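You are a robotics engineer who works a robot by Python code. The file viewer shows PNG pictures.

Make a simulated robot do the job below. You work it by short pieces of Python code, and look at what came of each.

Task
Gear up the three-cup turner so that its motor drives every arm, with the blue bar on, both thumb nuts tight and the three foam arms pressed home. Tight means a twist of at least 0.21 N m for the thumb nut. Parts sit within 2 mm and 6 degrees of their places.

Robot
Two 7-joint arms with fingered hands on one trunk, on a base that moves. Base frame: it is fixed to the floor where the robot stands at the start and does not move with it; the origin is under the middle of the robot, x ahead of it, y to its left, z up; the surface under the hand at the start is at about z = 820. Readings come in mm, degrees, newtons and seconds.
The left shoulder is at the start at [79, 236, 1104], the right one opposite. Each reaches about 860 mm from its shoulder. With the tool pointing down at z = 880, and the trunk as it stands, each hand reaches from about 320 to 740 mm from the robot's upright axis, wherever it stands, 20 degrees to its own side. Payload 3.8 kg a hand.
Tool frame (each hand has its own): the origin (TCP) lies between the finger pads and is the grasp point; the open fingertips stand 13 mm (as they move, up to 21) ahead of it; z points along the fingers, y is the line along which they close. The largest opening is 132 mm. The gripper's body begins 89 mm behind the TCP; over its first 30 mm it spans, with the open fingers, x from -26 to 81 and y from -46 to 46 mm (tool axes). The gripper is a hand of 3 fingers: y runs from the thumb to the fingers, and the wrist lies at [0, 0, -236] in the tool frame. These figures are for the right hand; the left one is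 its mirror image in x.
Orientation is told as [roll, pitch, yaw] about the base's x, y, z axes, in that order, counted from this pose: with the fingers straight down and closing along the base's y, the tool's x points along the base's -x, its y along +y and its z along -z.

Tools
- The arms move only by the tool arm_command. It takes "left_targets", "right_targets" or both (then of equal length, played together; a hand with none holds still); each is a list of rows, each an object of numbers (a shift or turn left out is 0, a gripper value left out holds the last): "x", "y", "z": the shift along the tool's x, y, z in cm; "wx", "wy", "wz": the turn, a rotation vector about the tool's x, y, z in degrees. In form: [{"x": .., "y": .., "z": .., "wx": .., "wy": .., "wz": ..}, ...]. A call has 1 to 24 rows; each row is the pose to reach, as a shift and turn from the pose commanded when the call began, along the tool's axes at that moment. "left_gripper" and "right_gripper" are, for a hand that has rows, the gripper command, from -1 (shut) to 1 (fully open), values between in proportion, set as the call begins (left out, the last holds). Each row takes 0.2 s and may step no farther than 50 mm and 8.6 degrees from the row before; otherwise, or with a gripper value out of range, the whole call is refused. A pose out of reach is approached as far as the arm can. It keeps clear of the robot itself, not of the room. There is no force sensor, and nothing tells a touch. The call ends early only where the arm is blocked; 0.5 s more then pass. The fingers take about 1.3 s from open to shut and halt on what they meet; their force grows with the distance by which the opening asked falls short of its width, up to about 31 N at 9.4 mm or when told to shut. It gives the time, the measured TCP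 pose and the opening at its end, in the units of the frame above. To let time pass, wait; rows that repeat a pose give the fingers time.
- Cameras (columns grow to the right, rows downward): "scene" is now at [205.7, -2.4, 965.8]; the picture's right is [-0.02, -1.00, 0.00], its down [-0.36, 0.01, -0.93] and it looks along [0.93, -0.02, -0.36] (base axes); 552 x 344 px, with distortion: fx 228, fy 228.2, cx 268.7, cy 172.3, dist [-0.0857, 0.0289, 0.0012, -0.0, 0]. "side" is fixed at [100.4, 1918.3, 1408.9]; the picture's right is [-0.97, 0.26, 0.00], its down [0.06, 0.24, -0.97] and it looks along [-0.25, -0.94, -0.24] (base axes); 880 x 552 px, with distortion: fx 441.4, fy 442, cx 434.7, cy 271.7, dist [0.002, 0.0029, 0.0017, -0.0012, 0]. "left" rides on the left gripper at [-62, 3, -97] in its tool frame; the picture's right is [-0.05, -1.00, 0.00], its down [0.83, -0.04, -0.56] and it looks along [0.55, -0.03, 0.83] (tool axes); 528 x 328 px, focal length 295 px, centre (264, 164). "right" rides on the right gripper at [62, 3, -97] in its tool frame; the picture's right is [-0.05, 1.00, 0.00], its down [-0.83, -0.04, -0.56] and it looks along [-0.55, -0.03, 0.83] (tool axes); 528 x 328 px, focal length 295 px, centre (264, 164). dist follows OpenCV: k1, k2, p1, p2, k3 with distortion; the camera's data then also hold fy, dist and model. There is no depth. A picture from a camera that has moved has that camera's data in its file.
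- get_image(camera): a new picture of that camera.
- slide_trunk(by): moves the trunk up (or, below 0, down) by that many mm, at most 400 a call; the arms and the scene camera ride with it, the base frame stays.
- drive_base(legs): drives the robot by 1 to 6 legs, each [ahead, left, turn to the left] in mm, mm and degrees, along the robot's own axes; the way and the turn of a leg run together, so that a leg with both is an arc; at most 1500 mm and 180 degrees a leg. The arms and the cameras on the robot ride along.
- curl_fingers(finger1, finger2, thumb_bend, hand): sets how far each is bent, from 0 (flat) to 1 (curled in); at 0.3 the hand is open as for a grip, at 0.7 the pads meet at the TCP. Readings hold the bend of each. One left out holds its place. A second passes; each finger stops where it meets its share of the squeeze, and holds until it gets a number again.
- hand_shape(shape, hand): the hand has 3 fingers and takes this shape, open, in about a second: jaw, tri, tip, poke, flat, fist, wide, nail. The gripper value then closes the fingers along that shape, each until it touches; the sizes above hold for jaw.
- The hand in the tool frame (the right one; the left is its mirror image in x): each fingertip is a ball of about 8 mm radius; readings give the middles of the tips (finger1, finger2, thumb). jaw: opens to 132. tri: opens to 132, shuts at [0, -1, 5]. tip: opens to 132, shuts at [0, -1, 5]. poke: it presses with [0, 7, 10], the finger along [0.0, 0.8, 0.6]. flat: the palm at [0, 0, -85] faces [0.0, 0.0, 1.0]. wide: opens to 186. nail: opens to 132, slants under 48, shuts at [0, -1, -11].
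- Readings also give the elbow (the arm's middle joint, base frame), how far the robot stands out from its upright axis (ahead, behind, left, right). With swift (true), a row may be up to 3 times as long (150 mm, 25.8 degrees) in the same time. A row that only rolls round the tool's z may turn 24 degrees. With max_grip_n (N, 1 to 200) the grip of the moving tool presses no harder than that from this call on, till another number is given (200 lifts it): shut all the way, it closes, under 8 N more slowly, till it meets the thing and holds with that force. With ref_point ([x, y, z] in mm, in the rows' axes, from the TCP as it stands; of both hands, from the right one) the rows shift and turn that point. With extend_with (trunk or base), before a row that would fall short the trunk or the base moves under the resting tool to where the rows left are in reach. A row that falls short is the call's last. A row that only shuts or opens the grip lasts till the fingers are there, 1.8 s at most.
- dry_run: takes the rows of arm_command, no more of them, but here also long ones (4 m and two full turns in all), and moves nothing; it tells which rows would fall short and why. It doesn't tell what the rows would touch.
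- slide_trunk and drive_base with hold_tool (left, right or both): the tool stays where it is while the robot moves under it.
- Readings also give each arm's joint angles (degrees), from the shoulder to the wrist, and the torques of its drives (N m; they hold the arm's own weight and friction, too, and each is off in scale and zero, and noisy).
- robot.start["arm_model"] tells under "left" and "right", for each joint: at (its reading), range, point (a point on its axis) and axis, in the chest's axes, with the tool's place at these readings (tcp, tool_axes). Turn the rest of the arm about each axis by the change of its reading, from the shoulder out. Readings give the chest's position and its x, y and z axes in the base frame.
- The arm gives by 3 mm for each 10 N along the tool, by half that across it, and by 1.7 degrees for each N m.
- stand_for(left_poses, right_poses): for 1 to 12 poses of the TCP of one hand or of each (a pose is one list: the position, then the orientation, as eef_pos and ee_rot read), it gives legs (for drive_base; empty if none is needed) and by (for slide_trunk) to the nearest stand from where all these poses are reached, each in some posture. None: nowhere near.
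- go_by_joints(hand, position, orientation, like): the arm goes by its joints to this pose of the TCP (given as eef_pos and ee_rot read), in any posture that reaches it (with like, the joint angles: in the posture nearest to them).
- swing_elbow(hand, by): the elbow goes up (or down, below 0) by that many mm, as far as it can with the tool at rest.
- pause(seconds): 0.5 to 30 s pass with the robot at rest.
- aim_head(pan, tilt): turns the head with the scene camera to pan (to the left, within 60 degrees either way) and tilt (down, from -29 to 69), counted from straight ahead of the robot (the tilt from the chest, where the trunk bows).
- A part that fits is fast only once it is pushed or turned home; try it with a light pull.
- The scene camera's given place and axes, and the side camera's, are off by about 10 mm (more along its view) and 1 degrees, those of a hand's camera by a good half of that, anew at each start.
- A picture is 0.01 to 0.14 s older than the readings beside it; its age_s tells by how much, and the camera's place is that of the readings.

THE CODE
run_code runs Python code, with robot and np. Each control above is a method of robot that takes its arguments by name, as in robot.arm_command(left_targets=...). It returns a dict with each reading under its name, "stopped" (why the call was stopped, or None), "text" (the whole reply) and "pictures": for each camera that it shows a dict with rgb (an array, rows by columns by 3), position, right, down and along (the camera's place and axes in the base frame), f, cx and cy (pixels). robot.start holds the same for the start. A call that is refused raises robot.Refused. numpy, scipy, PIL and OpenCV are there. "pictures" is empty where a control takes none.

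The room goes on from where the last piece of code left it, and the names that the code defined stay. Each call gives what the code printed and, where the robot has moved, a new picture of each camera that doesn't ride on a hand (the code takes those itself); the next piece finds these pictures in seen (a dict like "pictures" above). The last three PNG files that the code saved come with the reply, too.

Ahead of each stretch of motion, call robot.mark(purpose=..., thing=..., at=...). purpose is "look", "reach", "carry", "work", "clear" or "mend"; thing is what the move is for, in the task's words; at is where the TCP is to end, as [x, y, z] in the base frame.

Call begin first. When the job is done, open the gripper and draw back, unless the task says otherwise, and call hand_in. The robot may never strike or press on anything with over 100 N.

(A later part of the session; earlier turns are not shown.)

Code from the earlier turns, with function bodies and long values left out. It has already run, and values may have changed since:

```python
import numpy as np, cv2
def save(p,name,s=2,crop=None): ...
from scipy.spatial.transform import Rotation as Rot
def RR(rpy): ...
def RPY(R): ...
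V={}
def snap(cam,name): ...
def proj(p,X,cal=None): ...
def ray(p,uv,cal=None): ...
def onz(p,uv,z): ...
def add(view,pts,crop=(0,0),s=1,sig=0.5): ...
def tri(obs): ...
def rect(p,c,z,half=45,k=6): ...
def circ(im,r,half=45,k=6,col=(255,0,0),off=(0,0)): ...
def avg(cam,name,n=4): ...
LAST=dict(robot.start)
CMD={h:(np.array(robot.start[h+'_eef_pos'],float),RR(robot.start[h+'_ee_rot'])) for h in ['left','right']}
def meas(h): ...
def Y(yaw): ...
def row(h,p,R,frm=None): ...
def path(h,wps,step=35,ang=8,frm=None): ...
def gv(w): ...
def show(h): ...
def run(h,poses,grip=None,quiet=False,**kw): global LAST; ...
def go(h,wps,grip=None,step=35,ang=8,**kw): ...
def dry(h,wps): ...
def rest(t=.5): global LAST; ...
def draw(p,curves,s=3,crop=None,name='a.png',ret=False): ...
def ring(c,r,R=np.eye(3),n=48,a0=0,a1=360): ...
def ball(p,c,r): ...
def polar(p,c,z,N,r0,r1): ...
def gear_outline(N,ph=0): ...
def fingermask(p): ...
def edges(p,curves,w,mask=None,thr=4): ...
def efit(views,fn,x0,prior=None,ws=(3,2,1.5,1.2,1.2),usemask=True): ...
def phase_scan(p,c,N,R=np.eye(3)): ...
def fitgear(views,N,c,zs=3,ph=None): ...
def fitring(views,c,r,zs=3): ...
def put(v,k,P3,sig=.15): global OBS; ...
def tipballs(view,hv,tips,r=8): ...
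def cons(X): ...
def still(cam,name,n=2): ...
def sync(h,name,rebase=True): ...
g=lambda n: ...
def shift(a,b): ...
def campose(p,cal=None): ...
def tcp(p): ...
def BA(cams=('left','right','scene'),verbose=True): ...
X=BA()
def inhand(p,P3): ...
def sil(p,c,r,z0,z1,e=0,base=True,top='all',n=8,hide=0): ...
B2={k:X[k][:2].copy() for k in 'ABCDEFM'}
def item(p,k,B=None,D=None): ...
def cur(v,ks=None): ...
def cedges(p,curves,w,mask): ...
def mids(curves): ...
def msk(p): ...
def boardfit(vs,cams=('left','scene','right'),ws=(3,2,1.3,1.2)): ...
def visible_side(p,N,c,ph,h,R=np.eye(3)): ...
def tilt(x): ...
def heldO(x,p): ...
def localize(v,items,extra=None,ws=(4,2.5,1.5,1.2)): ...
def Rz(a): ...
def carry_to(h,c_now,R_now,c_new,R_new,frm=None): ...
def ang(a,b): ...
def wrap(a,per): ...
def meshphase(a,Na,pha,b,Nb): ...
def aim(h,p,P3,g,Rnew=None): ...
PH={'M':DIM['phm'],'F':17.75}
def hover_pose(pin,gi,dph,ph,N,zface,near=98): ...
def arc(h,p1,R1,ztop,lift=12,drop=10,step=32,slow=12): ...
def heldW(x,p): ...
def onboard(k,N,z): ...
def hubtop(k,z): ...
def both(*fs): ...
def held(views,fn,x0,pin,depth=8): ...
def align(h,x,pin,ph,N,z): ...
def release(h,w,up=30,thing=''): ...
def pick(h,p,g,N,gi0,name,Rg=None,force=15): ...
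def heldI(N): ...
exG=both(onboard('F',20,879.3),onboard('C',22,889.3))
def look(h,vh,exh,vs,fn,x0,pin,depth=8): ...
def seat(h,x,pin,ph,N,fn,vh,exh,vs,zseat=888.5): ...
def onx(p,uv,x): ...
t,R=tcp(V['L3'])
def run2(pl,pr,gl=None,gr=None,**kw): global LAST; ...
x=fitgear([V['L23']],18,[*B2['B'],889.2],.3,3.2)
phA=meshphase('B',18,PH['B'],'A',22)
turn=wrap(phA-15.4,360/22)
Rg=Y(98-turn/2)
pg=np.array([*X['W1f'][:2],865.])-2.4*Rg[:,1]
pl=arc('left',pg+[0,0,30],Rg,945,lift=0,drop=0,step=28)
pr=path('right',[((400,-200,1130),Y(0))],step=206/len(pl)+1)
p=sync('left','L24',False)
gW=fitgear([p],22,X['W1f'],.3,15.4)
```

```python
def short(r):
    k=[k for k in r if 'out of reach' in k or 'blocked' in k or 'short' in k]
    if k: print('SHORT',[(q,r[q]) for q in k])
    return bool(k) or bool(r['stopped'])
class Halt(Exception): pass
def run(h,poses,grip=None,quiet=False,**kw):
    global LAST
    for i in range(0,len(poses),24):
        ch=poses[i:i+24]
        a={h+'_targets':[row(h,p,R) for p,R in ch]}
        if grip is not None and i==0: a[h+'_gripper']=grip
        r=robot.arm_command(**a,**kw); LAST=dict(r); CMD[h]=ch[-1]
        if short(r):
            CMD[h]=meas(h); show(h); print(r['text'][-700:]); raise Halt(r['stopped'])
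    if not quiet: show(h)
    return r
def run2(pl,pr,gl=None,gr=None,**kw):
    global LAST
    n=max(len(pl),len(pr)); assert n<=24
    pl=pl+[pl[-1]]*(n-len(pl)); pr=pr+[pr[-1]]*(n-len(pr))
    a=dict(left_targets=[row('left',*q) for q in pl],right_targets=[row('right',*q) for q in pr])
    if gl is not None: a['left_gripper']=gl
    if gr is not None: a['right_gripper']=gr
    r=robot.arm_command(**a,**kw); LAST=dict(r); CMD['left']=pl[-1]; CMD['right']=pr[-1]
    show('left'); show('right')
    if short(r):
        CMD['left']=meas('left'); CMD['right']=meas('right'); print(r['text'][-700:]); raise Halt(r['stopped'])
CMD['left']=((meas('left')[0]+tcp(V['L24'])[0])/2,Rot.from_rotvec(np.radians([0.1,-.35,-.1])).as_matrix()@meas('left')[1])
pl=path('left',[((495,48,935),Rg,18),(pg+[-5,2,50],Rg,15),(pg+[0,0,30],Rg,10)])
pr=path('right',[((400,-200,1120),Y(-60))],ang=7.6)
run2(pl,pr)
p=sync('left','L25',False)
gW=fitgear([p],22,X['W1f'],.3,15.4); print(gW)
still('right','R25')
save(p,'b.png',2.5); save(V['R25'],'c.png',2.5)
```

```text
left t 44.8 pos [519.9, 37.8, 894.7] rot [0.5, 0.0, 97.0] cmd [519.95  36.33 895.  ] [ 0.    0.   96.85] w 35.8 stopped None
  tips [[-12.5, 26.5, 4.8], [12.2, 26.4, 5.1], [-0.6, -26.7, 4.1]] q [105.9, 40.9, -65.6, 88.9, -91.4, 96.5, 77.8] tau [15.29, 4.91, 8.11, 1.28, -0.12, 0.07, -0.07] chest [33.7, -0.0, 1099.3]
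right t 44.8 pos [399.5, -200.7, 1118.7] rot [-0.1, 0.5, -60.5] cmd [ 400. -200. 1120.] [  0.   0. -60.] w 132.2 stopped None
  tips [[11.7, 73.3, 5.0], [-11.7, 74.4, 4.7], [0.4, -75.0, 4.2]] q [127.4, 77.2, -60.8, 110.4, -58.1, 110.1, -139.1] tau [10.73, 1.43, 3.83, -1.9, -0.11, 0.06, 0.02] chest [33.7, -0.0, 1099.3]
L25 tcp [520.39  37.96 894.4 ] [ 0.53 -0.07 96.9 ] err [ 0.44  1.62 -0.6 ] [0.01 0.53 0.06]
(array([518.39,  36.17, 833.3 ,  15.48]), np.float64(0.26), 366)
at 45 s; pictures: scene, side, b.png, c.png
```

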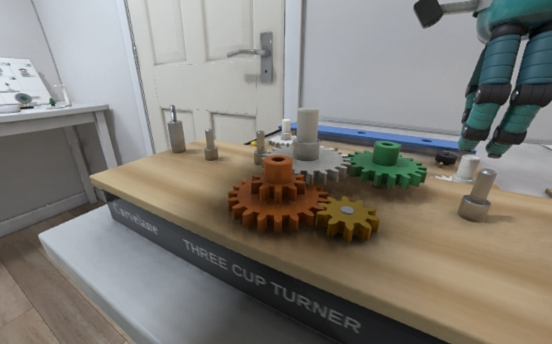

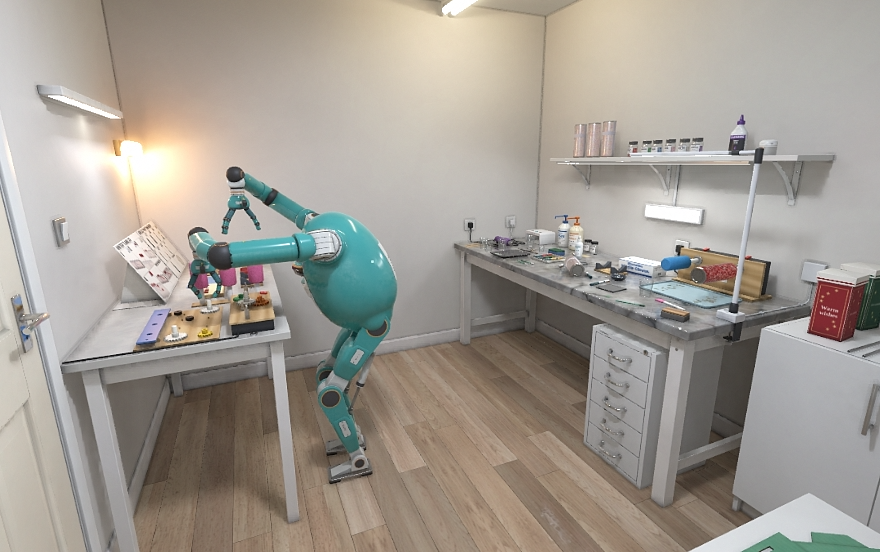

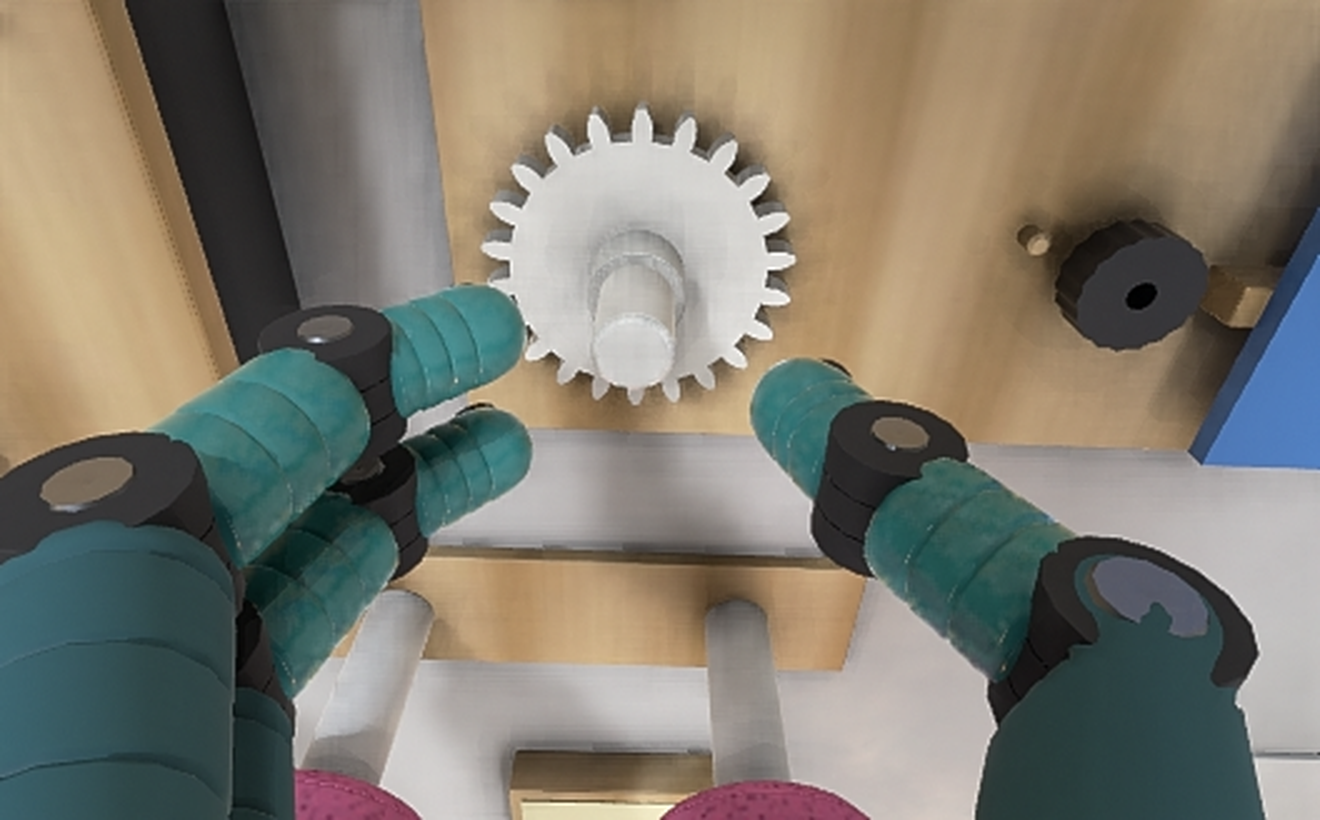

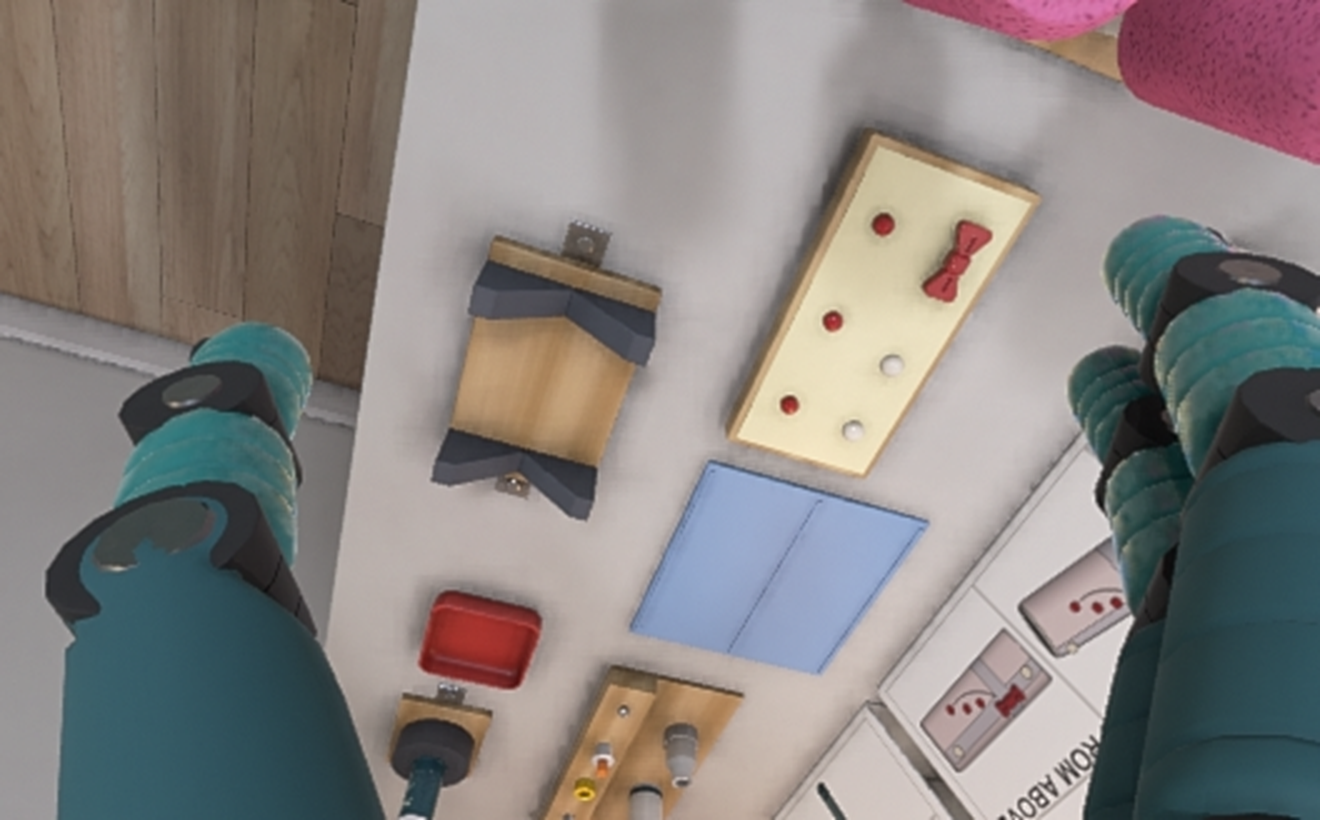

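```python
gi,dph=pick('left',V['L25'],gW[0],22,[-.4,2.3,31],'L26',Y(96.8))
assert 4<LAST['left_width']<14 and np.linalg.norm(gi-[0,2.2,31])<3
ph_,Rp=hover_pose('A',gi,dph,phA,22,914); print(ph_,RPY(Rp))
robot.mark(purpose='carry',thing='white gear for the right arm',at=(ph_-[0,0,25]).tolist())
run('left',arc('left',ph_,Rp,966,drop=8))
exA=both(onboard('B',18,889.3),hubtop('B',903.1))
x,a,b=look('left',['PR','M'],exA,['PL','E','M'],heldW,[*B2['A'],914,phA,0,0],'A'); print(phA)
draw(V[b],heldW(x,V[b])+cur(b),5,(300,60,552,260),'a.png'); draw(V[a],heldW(x,V[a])+cur(a)+exA(0),4,(30,0,400,328),'b.png')
```

```text
left t 47.7 pos [521.1, 35.1, 864.8] rot [-0.2, 0.2, 96.6] cmd [520.28  34.42 864.9 ] [-0.53  0.07 96.74] w 6.1 stopped None
  tips [[-11.6, 12.2, 5.4], [12.2, 8.7, 4.9], [-0.1, -11.2, 3.8]] q [103.4, 40.2, -67.2, 89.5, -94.4, 93.5, 77.7] tau [15.55, 4.35, 8.54, 1.24, -0.07, 0.05, -0.04] chest [33.6, 0.2, 1099.4]
(array([518.22,  36.79, 835.48,  17.68]), np.float64(0.33), 243) [-0.95  3.05 30.18] -78.8673532962879
[378.22  42.8  944.18] [ 0.    0.   96.57]
left t 50.0 pos [378.7, 42.2, 944.0] rot [0.2, 0.1, 96.5] cmd [378.22  42.8  944.18] [ 0.    0.   96.57] w 6.3 stopped None
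  tips [[-11.6, 12.2, 5.4], [12.2, 8.7, 4.9], [0.1, -10.4, 3.0]] q [110.9, 48.6, -63.4, 119.9, -80.1, 97.1, 103.5] tau [12.43, 3.16, 8.15, 0.15, -0.15, -0.01, -0.04] chest [33.7, 0.2, 1098.9]
H23 d [-0.78 -0.88 -0.46  0.04  0.04 -0.05] res 0.22 222
S23 d [ 0.46 -0.4  -0.07  0.06  0.03  0.06] res 0.2 328
['H23'] [374.56  44.45 914.96   2.05   1.14  -2.44] 0.27 273 offset [-0.18  1.21]
['S23'] [374.35  44.21 914.45   1.87   0.5   -2.56] 0.22 256 offset [-0.37  0.88]
['H23', 'S23'] [374.59  44.21 914.38   2.06   0.7   -2.57] 0.28 519 offset [-0.14  0.91]
1.3398073428548365
at 50 s; pictures: scene, side, a.png, b.png
```

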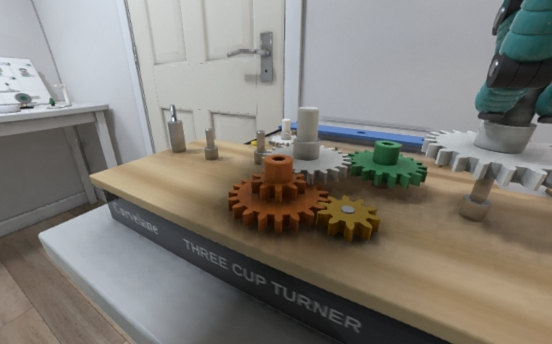

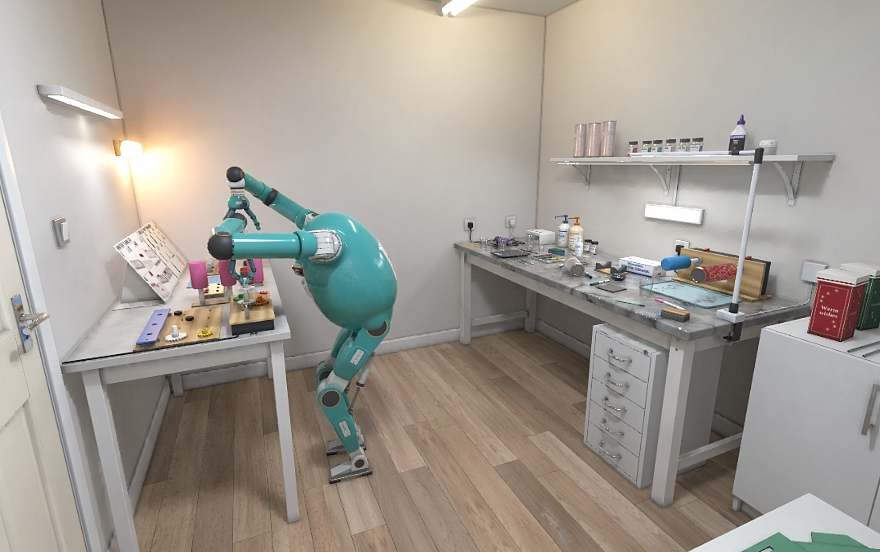

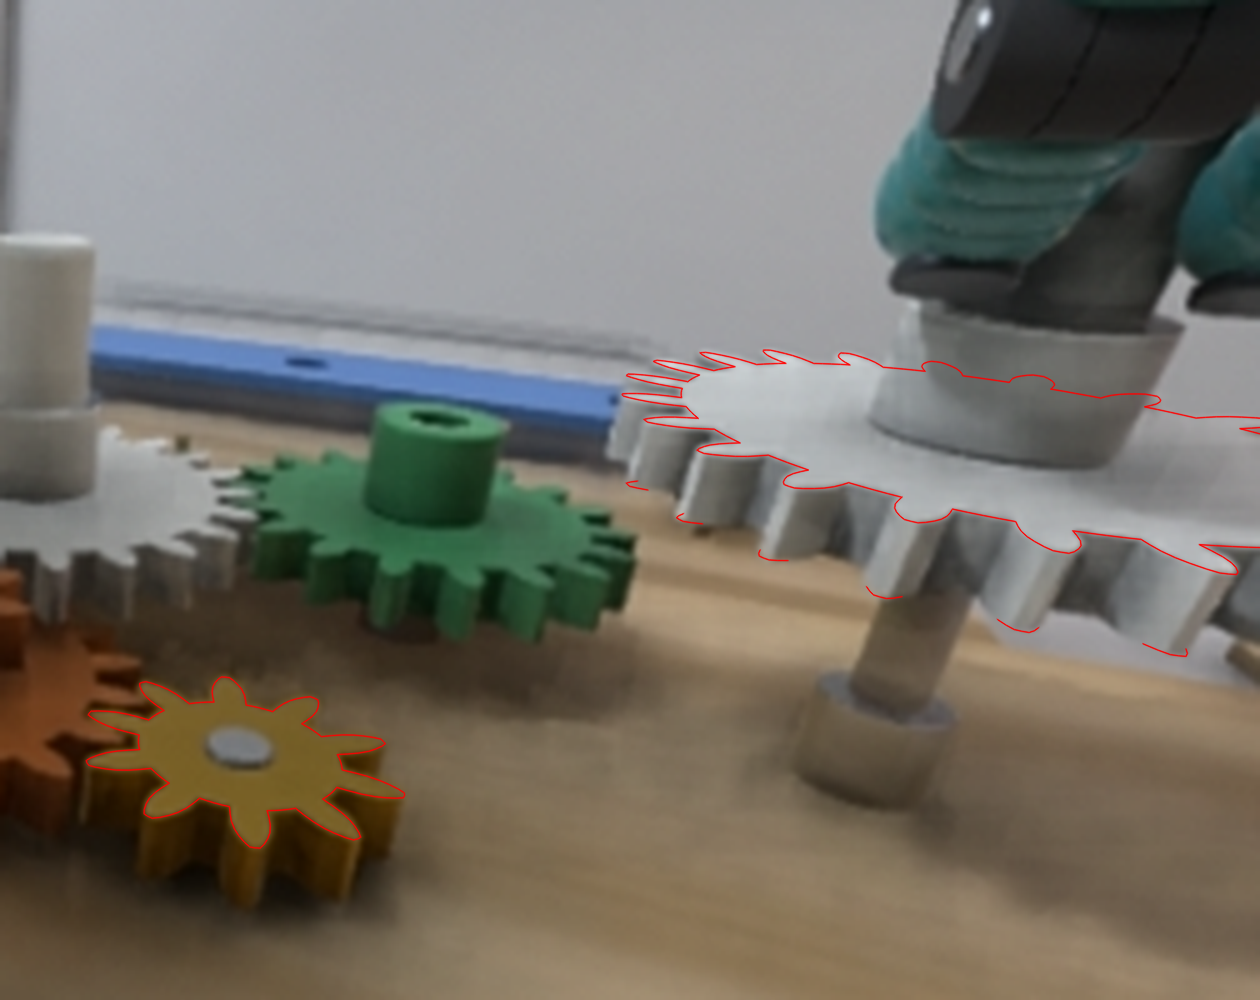

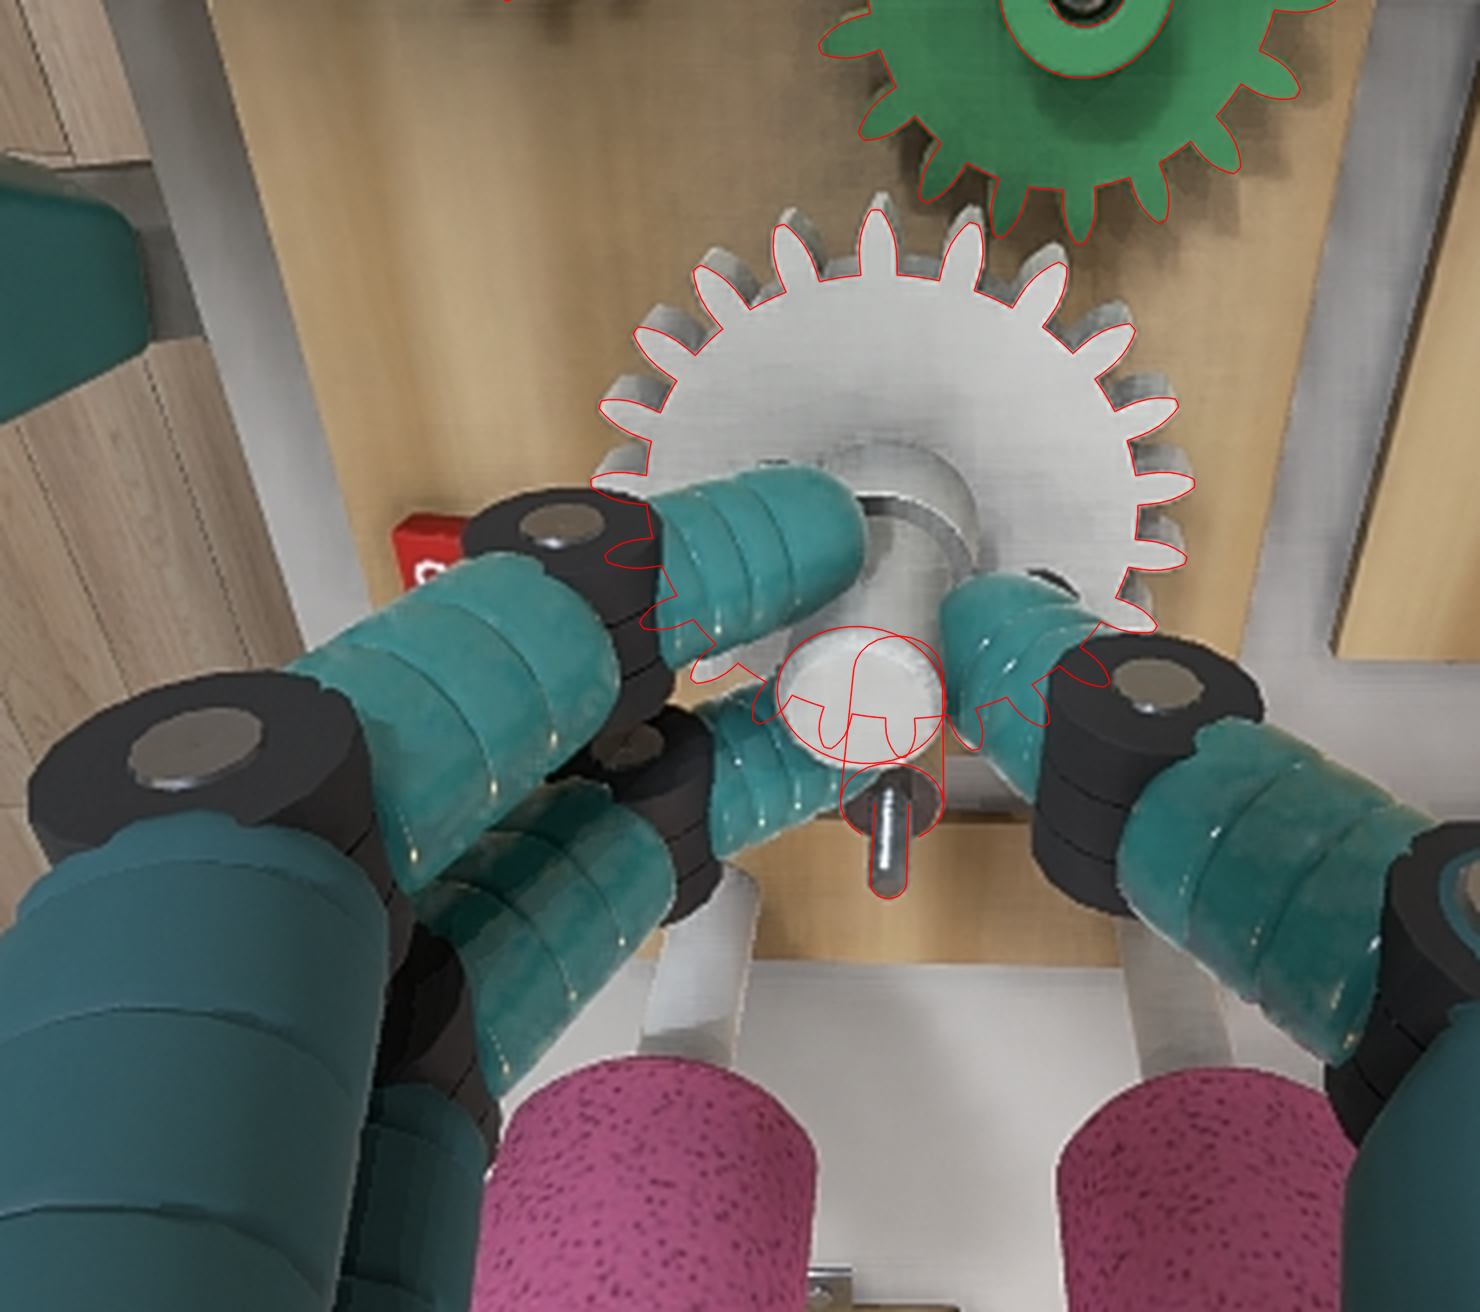

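```python
c=np.r_[B2['A']+[-1.1,.2],912]
go('left',[carry_to('left',x[:3],tilt(x)@Rz(x[3]),c,Rz(phA))],step=4,ang=2,quiet=True)
x,a,b=look('left',['PR'],exA,['PL','E','M'],heldW,[*B2['A'],911.5,phA,0,0],'A')
x,a,b,ok=seat('left',x,'A',phA,22,heldW,['PR'],exA,['PL','E','M'])
save(V[a],'a.png',2.5); save(V[b],'b.png',5,(300,60,552,260))
```

```text
H24 d [-0.72 -0.36 -0.64  0.07  0.06 -0.03] res 0.26 219
S24 d [ 0.44 -0.45  0.01  0.07  0.03  0.06] res 0.2 329
['H24'] [374.13  43.83 912.55   1.24   0.47   0.11] 0.29 275 offset [-0.96  0.5 ]
['S24'] [373.82  43.67 912.12   1.1    0.02  -0.17] 0.22 256 offset [-1.24  0.27]
['H24', 'S24'] [374.14  43.62 912.01   1.3    0.24  -0.16] 0.29 522 offset [-0.92  0.25]
H25 d [-1.47 -0.29  0.    0.01  0.09 -0.02] res 0.27 221
S25 d [ 0.46 -0.4  -0.06  0.05  0.04  0.06] res 0.19 330
['H25'] [374.91  44.38 912.58   1.12   0.34   0.4 ] 0.29 275 offset [-0.23  1.03]
['S25'] [374.74  44.1  912.02   0.98  -0.13  -0.07] 0.23 264 offset [-0.34  0.69]
['H25', 'S25'] [374.9   44.14 911.99   1.23   0.03  -0.07] 0.28 522 offset [-0.17  0.74]
left t 53.0 pos [378.9, 41.2, 918.5] rot [3.2, 0.7, 95.7] cmd [379.83  42.02 917.41] [ 2.81  0.62 95.9 ] w 6.8 stopped None
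  tips [[-11.6, 12.2, 5.4], [12.2, 8.7, 4.9], [0.1, -10.4, 3.0]] q [107.3, 48.3, -64.5, 118.7, -81.5, 95.1, 100.3] tau [12.35, 3.7, 7.39, 0.61, 0.17, -0.06, -0.08] chest [33.8, 0.3, 1099.0]
H26 d [-0.59 -0.01  0.07  0.01  0.01 -0.06] res 0.27 254
S26 d [ 0.43 -0.44 -0.05  0.05  0.03  0.06] res 0.2 332
['H26'] [374.78  43.71 889.58   1.21   0.57  -0.53] 0.28 279 offset [-0.23  0.39]
['S26'] [374.43  43.57 889.28   1.29   0.15  -0.66] 0.2 324 offset [-0.56  0.19]
['H26', 'S26'] [374.77  43.51 889.17   1.29   0.25  -0.71] 0.27 601 offset [-0.21  0.14]
at 53 s; pictures: scene, side, a.png, b.png
```

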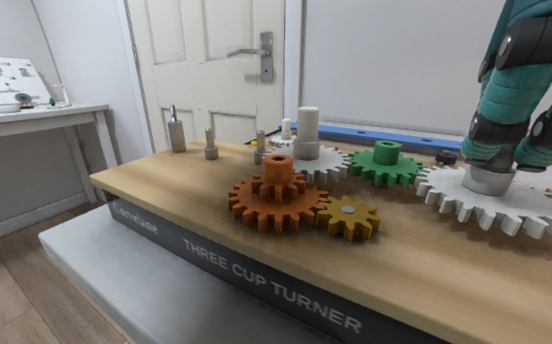

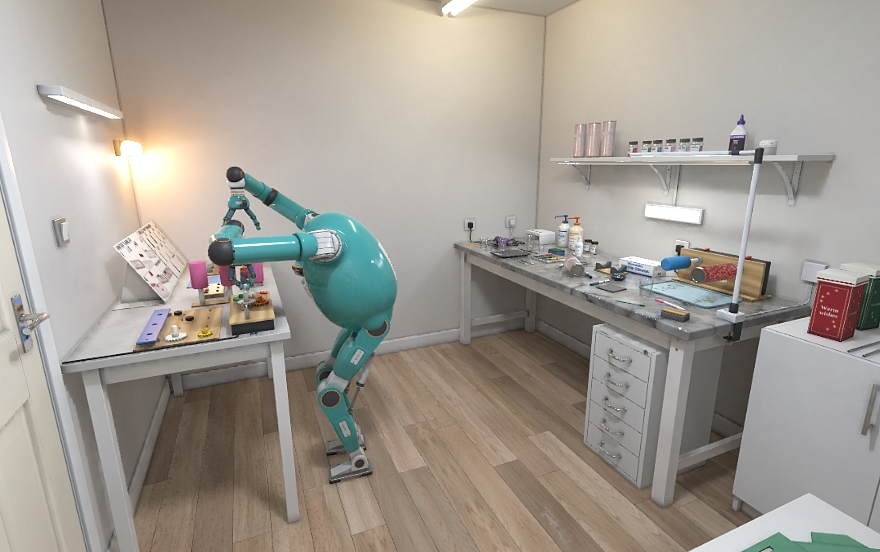

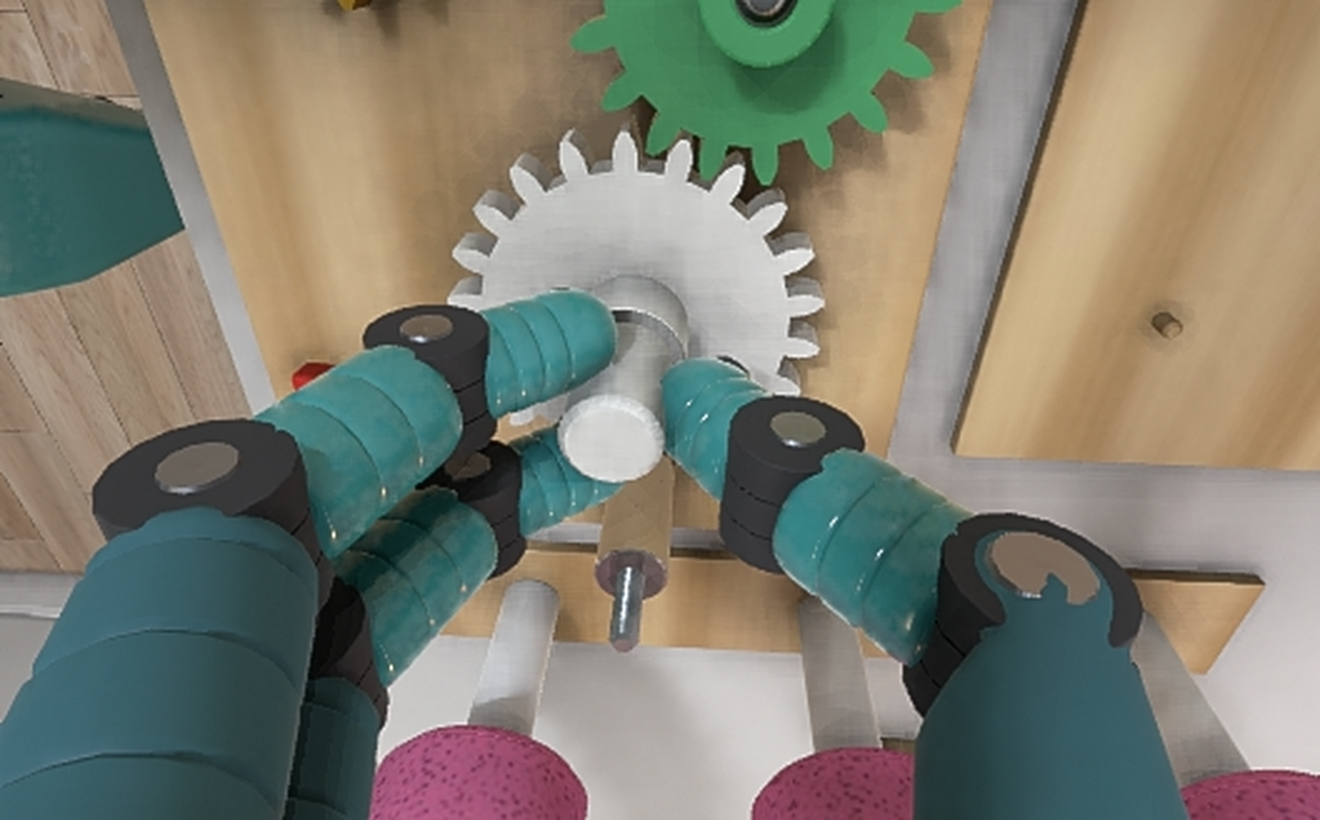

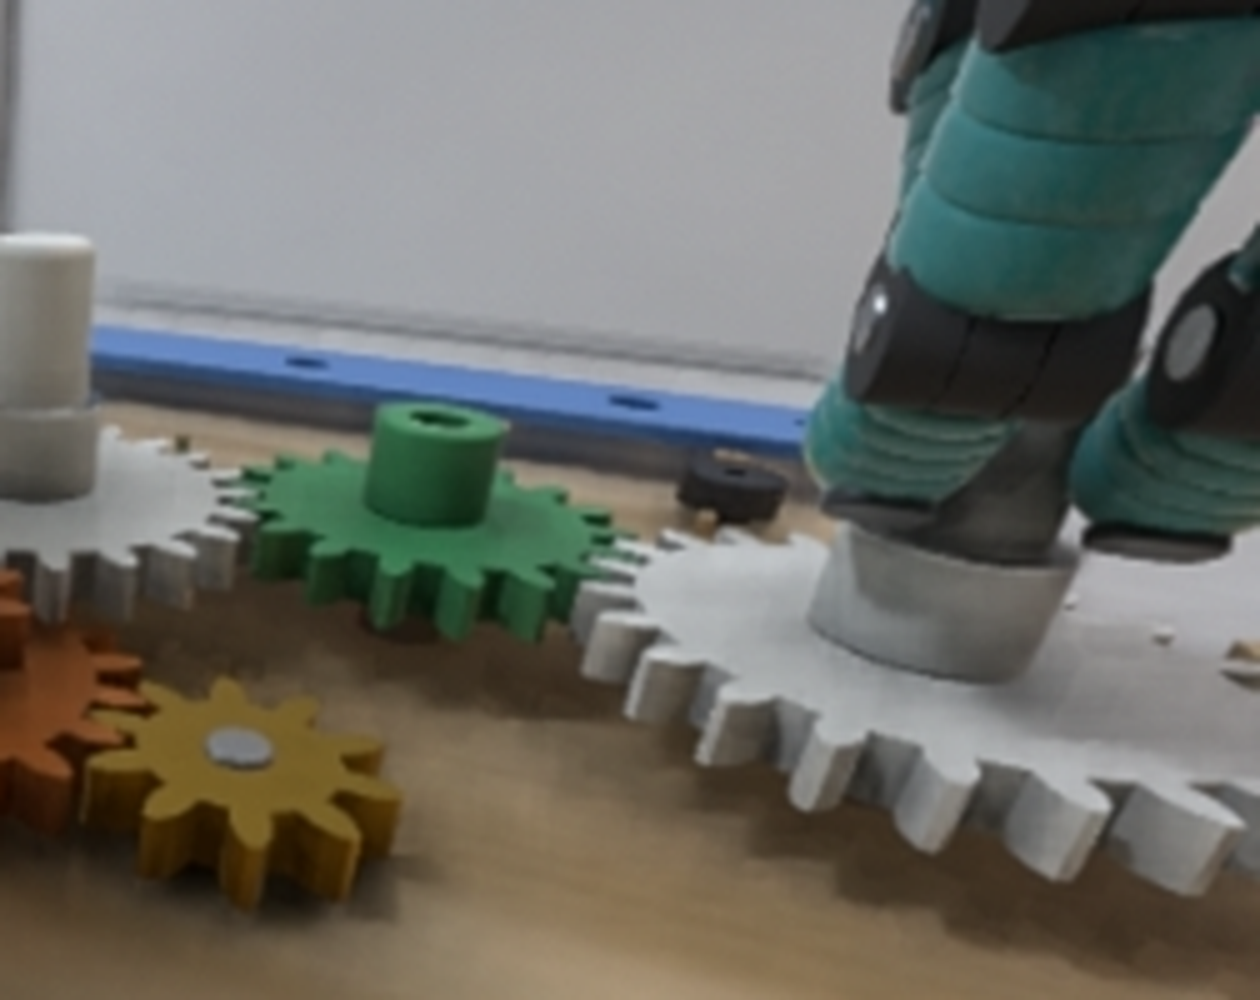

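```python
PH['A']=1.3
release('left',28,30,'white gear for the right arm')
phY=meshphase('C',22,PH['C'],'D',14); turn=wrap(phY-20.2,360/14); print(phY,turn)
Rg=Y(98-turn/2); pg=np.array([*X['Yf'][:2],848.5])-2.2*Rg[:,1]
robot.mark(purpose='reach',thing='yellow idler gear',at=pg.tolist())
run('left',arc('left',pg+[0,0,28],Rg,960,lift=0,drop=0,step=40),grip=gv(38))
p=sync('left','L27',False)
gY=fitgear([p],14,X['Yf'],.3,20.2); print(gY, fitring([p],gY[0][:3]+[0,0,13.8],[9,4.2],.3))
save(p,'b.png',2.5)
```

```text
12.712294183534212 -7.4877058164657875
left t 57.5 pos [482.5, 315.3, 874.3] rot [0.4, -0.3, 101.6] cmd [483.74 313.82 876.5 ] [  0.     0.   101.74] w 38.6 stopped None
  tips [[-12.1, 27.0, 4.8], [11.7, 26.1, 4.7], [0.1, -28.1, 4.3]] q [87.1, 83.2, -60.3, 107.5, -86.6, 87.8, 57.2] tau [10.08, 6.92, 8.16, 0.35, -0.19, 0.01, -0.11] chest [33.1, -0.2, 1100.8]
L27 tcp [482.99 316.15 874.6 ] [  0.31  -0.27 101.55] err [-0.76  2.33 -1.9 ] [ 0.2   0.36 -0.19]
(array([481.08, 314.09, 834.09,  20.25]), np.float64(0.21), 253) (array([481.17, 313.75, 847.33]), np.float64(0.13), 92)
at 57 s; pictures: scene, side, b.png
```

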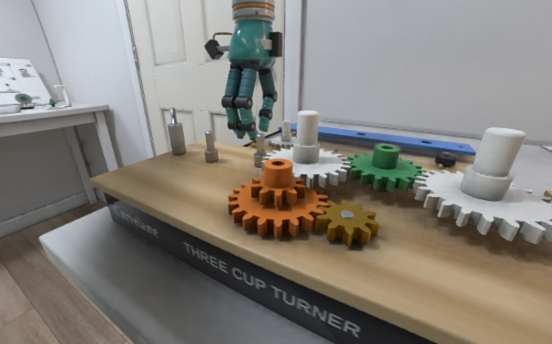

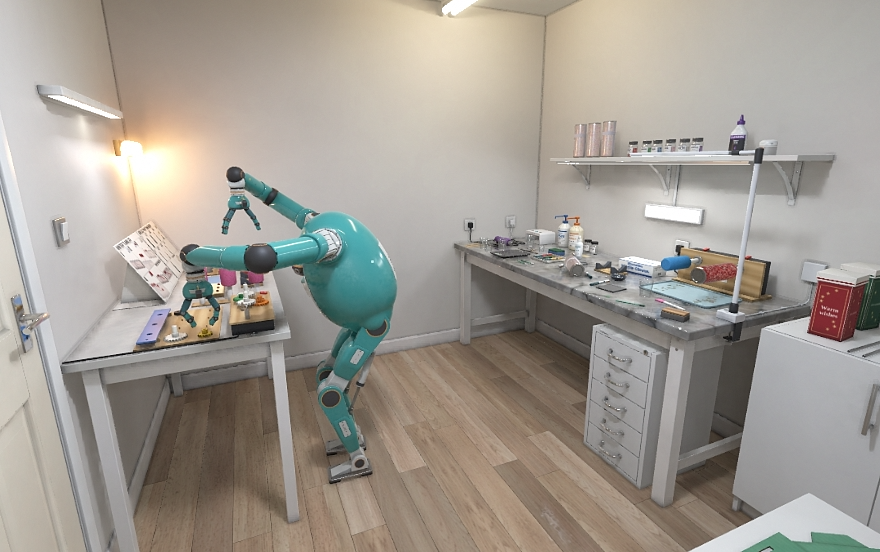

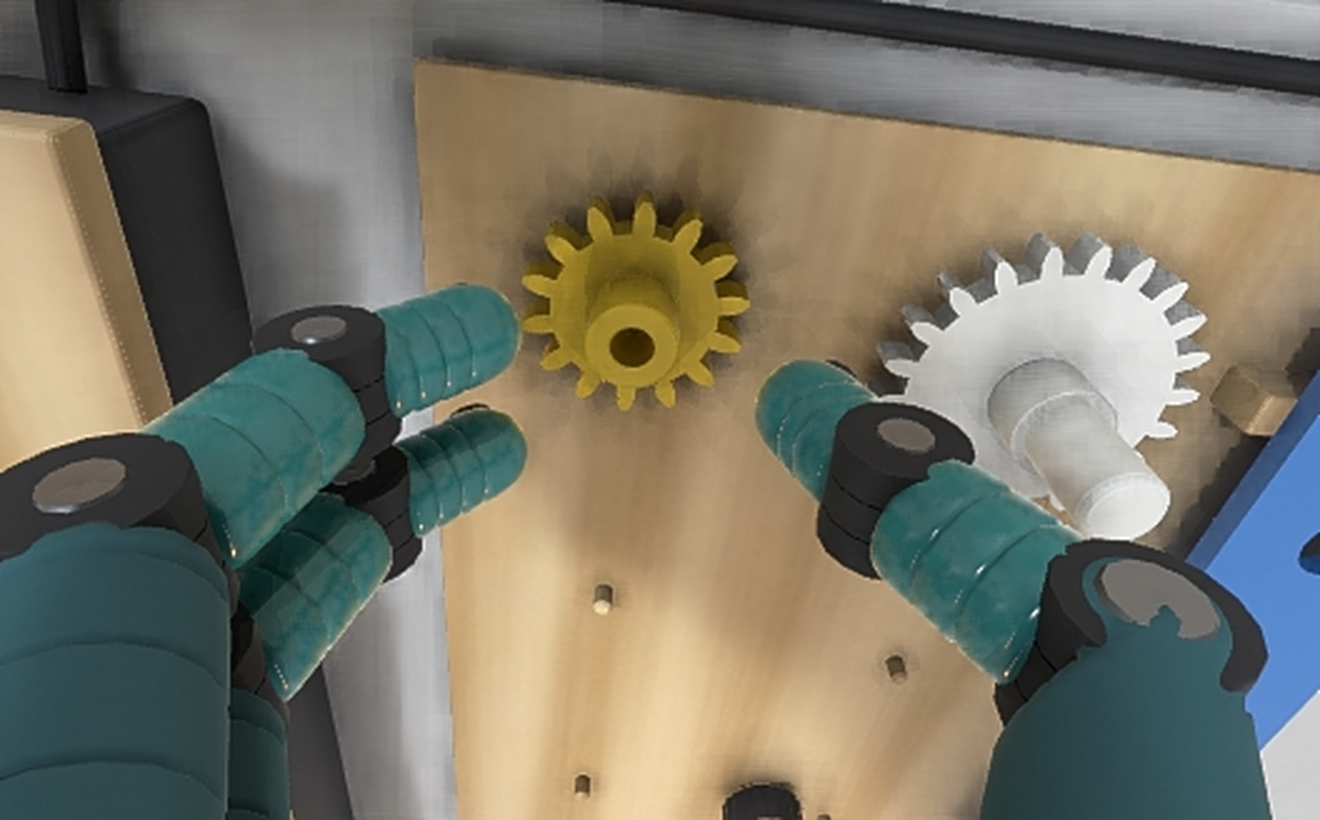

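```python
gW3=fitgear([V['L27']],22,[*X['W3'][:2],834],.3); print(gW3)
gi,dph=pick('left',V['L27'],gY[0],14,[-.5,2.2,14.6],'L28',Y(101.5))
assert 5<LAST['left_width']<14 and np.linalg.norm(gi-[0,2.2,14.6])<3
ph_,Rp=hover_pose('D',gi,dph,phY,14,913.5); print(ph_,RPY(Rp))
robot.mark(purpose='carry',thing='yellow idler gear',at=(ph_-[0,0,25]).tolist())
run('left',arc('left',ph_,Rp,950,drop=8))
exD=both(onboard('C',22,889.3),onboard('B',18,889.3),onboard('A',22,889.3))
x,a,b=look('left',['E','PR'],exD,['PL','E','M'],heldI(14),[*B2['D'],913.5,phY,0,0],'D'); print(phY)
draw(V[b],heldI(14)(x,V[b])+cur(b),8,(160,80,340,210),'a.png'); draw(V[a],heldI(14)(x,V[a])+cur(a)+exD(0),4,(60,0,400,328),'b.png')
```

```text
(array([567.73, 312.31, 835.28,   7.55]), np.float64(0.38), 132)
left t 60.2 pos [484.0, 313.0, 848.9] rot [0.2, 0.3, 101.6] cmd [484.1  311.71 850.59] [ -0.31   0.27 101.69] w 9.9 stopped None
  tips [[-11.9, 12.8, 5.3], [12.0, 8.5, 3.8], [0.7, -11.9, 2.9]] q [84.6, 82.2, -61.1, 107.7, -88.9, 84.7, 57.7] tau [10.36, 6.88, 8.34, 0.67, -0.15, 0.16, -0.07] chest [33.1, -0.2, 1100.8]
(array([480.13, 314.29, 839.22,  20.99]), np.float64(0.41), 82) [-2.63  2.42 10.57] -80.52404528632944
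Traceback (most recent call last):
  File "code42", line 4, in <module>
    assert 5<LAST['left_width']<14 and np.linalg.norm(gi-[0,2.2,14.6])<3
           ^^^^^^^^^^^^^^^^^^^^^^^^^^^^^^^^^^^^^^^^^^^^^^^^^^^^^^^^^^^^^
AssertionError
at 60 s; pictures: scene, side
```

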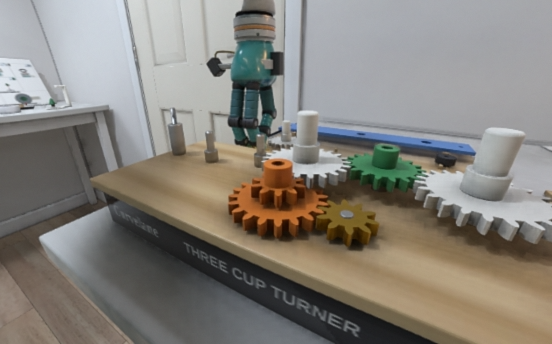

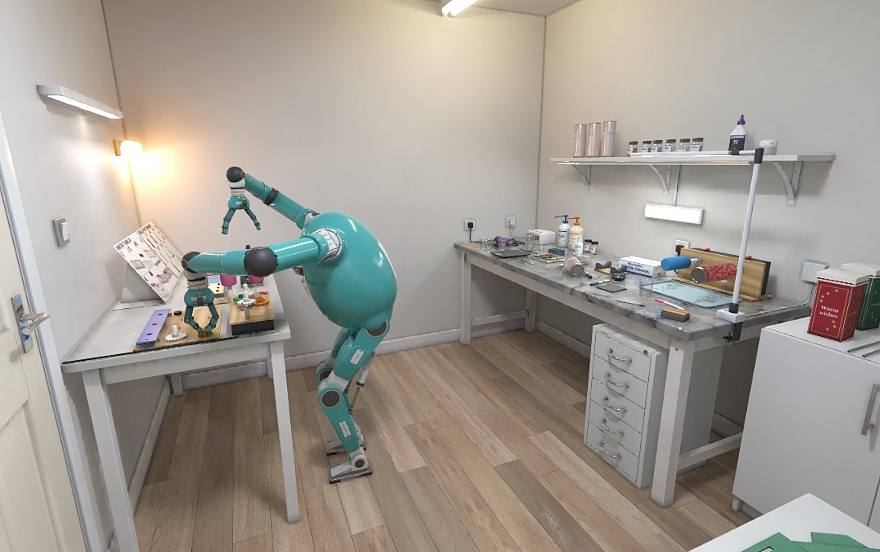

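```python
p=V['L28']; t,R=tcp(p)
c=t+R@np.array([-.5,2.2,14.6])
x,e,n=efit([p],heldI(14),[*c,21,0,0],np.array([3,3,3,5,3,3]),ws=(5,4,3,2,1.5,1.2)); print(x,e,n,inhand(p,x[:3]))
draw(p,heldI(14)(x,p),6,(150,60,370,240),'a.png')
```

```text
[480.28 313.71 835.06  24.76  -0.49  -2.3 ] 0.23611497791083946 201 [-2.05  2.38 14.74]
at 60 s; pictures: a.png
```

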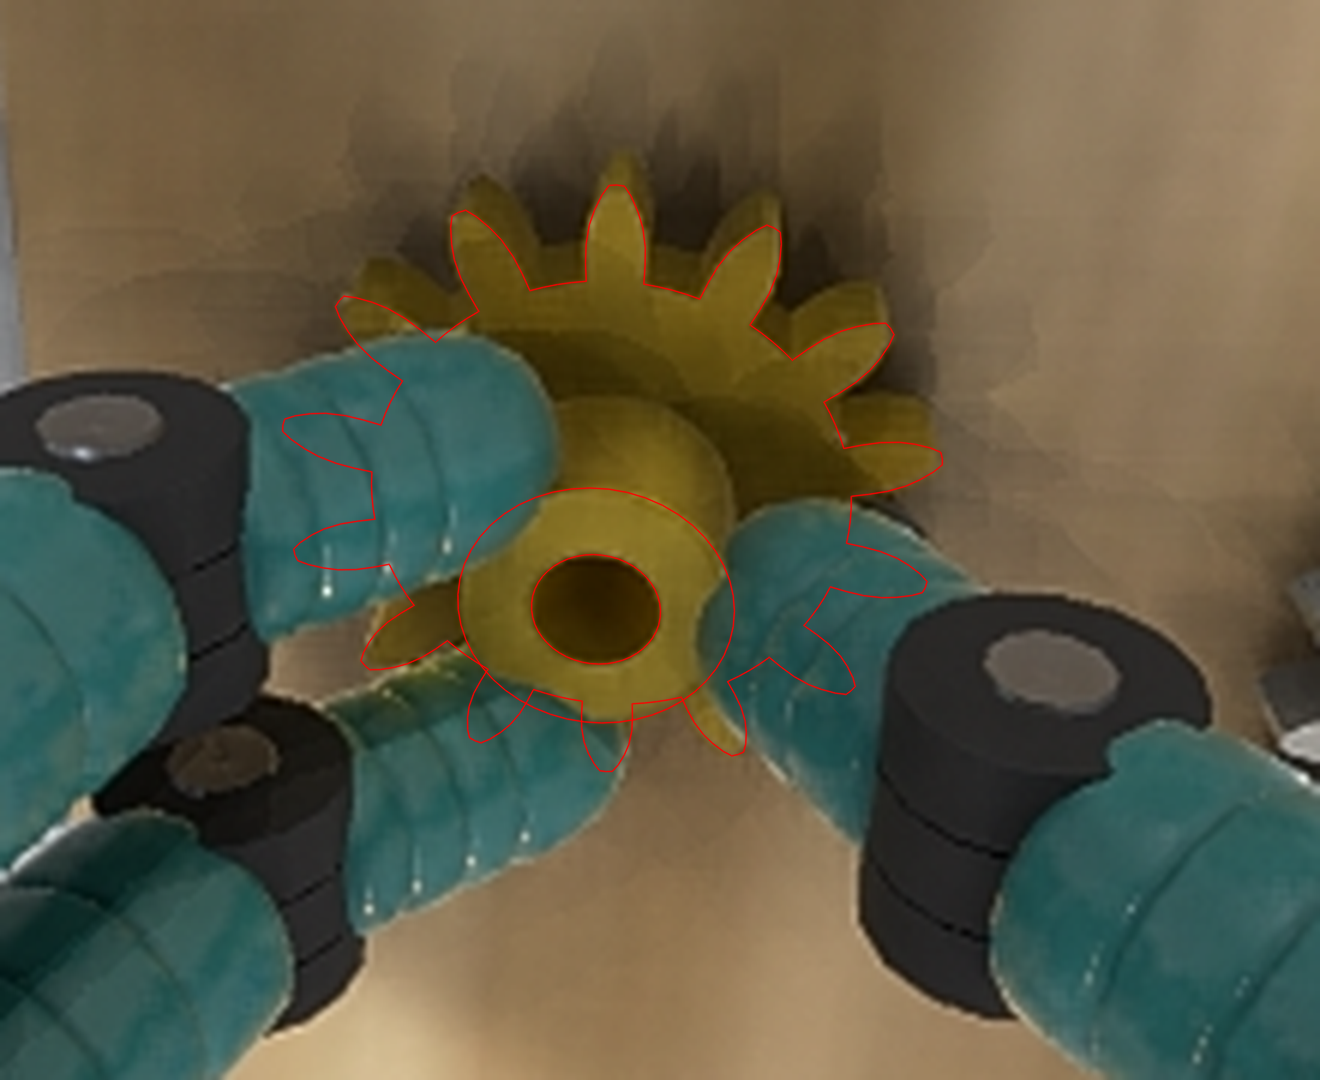

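```python
def hover2(h,p,x,pin,ph,N,z,near=98):
    t,R=tcp(p); yaw=RPY(R)[2]
    d=wrap(ph-x[3]-(near-yaw),360/N)+(near-yaw)
    pn,Rn=carry_to(h,x[:3],tilt(x)@Rz(x[3]),[*B2[pin],z],Rz(x[3]+d),frm=(t,R))
    return pn,Rn@R.T@CMD[h][1]
ph_,Rp=hover2('left',p,x,'D',phY,14,914); print(ph_,RPY(Rp))
robot.mark(purpose='carry',thing='yellow idler gear',at=(ph_-[0,0,25]).tolist())
run('left',arc('left',ph_,Rp,950,drop=8))
exD=both(onboard('C',22,889.3),onboard('B',18,889.3),onboard('A',22,889.3))
x,a,b=look('left',['E','PR'],exD,['PL','E','M'],heldI(14),[*B2['D'],913.5,phY,0,0],'D'); print(phY)
draw(V[b],heldI(14)(x,V[b])+cur(b),8,(160,80,340,210),'a.png'); draw(V[a],heldI(14)(x,V[a])+cur(a)+exD(0),4,(60,0,400,328),'b.png')
```

```text
[371.4  207.43 928.6 ] [ 1.84 -0.68 89.63]
left t 62.6 pos [370.7, 209.0, 929.0] rot [2.1, -0.6, 89.9] cmd [371.4  207.43 928.6 ] [ 1.84 -0.68 89.63] w 10.0 stopped None
  tips [[-11.9, 12.8, 5.3], [12.0, 8.5, 3.8], [0.7, -11.9, 2.9]] q [97.3, 79.8, -56.9, 132.0, -76.8, 94.6, 76.1] tau [9.02, 4.88, 7.83, -0.27, -0.05, 0.05, -0.14] chest [34.7, 0.1, 1098.4]
H27 d [-0.06  0.38 -0.59  0.02 -0.08  0.08] res 0.23 779
S27 d [ 0.48 -0.46 -0.09  0.08  0.02  0.06] res 0.2 321
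['H27'] [367.39 211.57 914.43  13.31  -0.38  -0.71] 0.22 182 offset [-0.96  1.82]
['S27'] [350.87 194.76 917.28  13.    -1.33   3.72] 0.28 202 offset [-18.1  -15.12]
['H27', 'S27'] [367.37 211.05 913.42  13.32  -0.27  -0.95] 0.29 395 offset [-0.95  1.31]
12.712294183534212
at 63 s; pictures: scene, side, a.png, b.png
```

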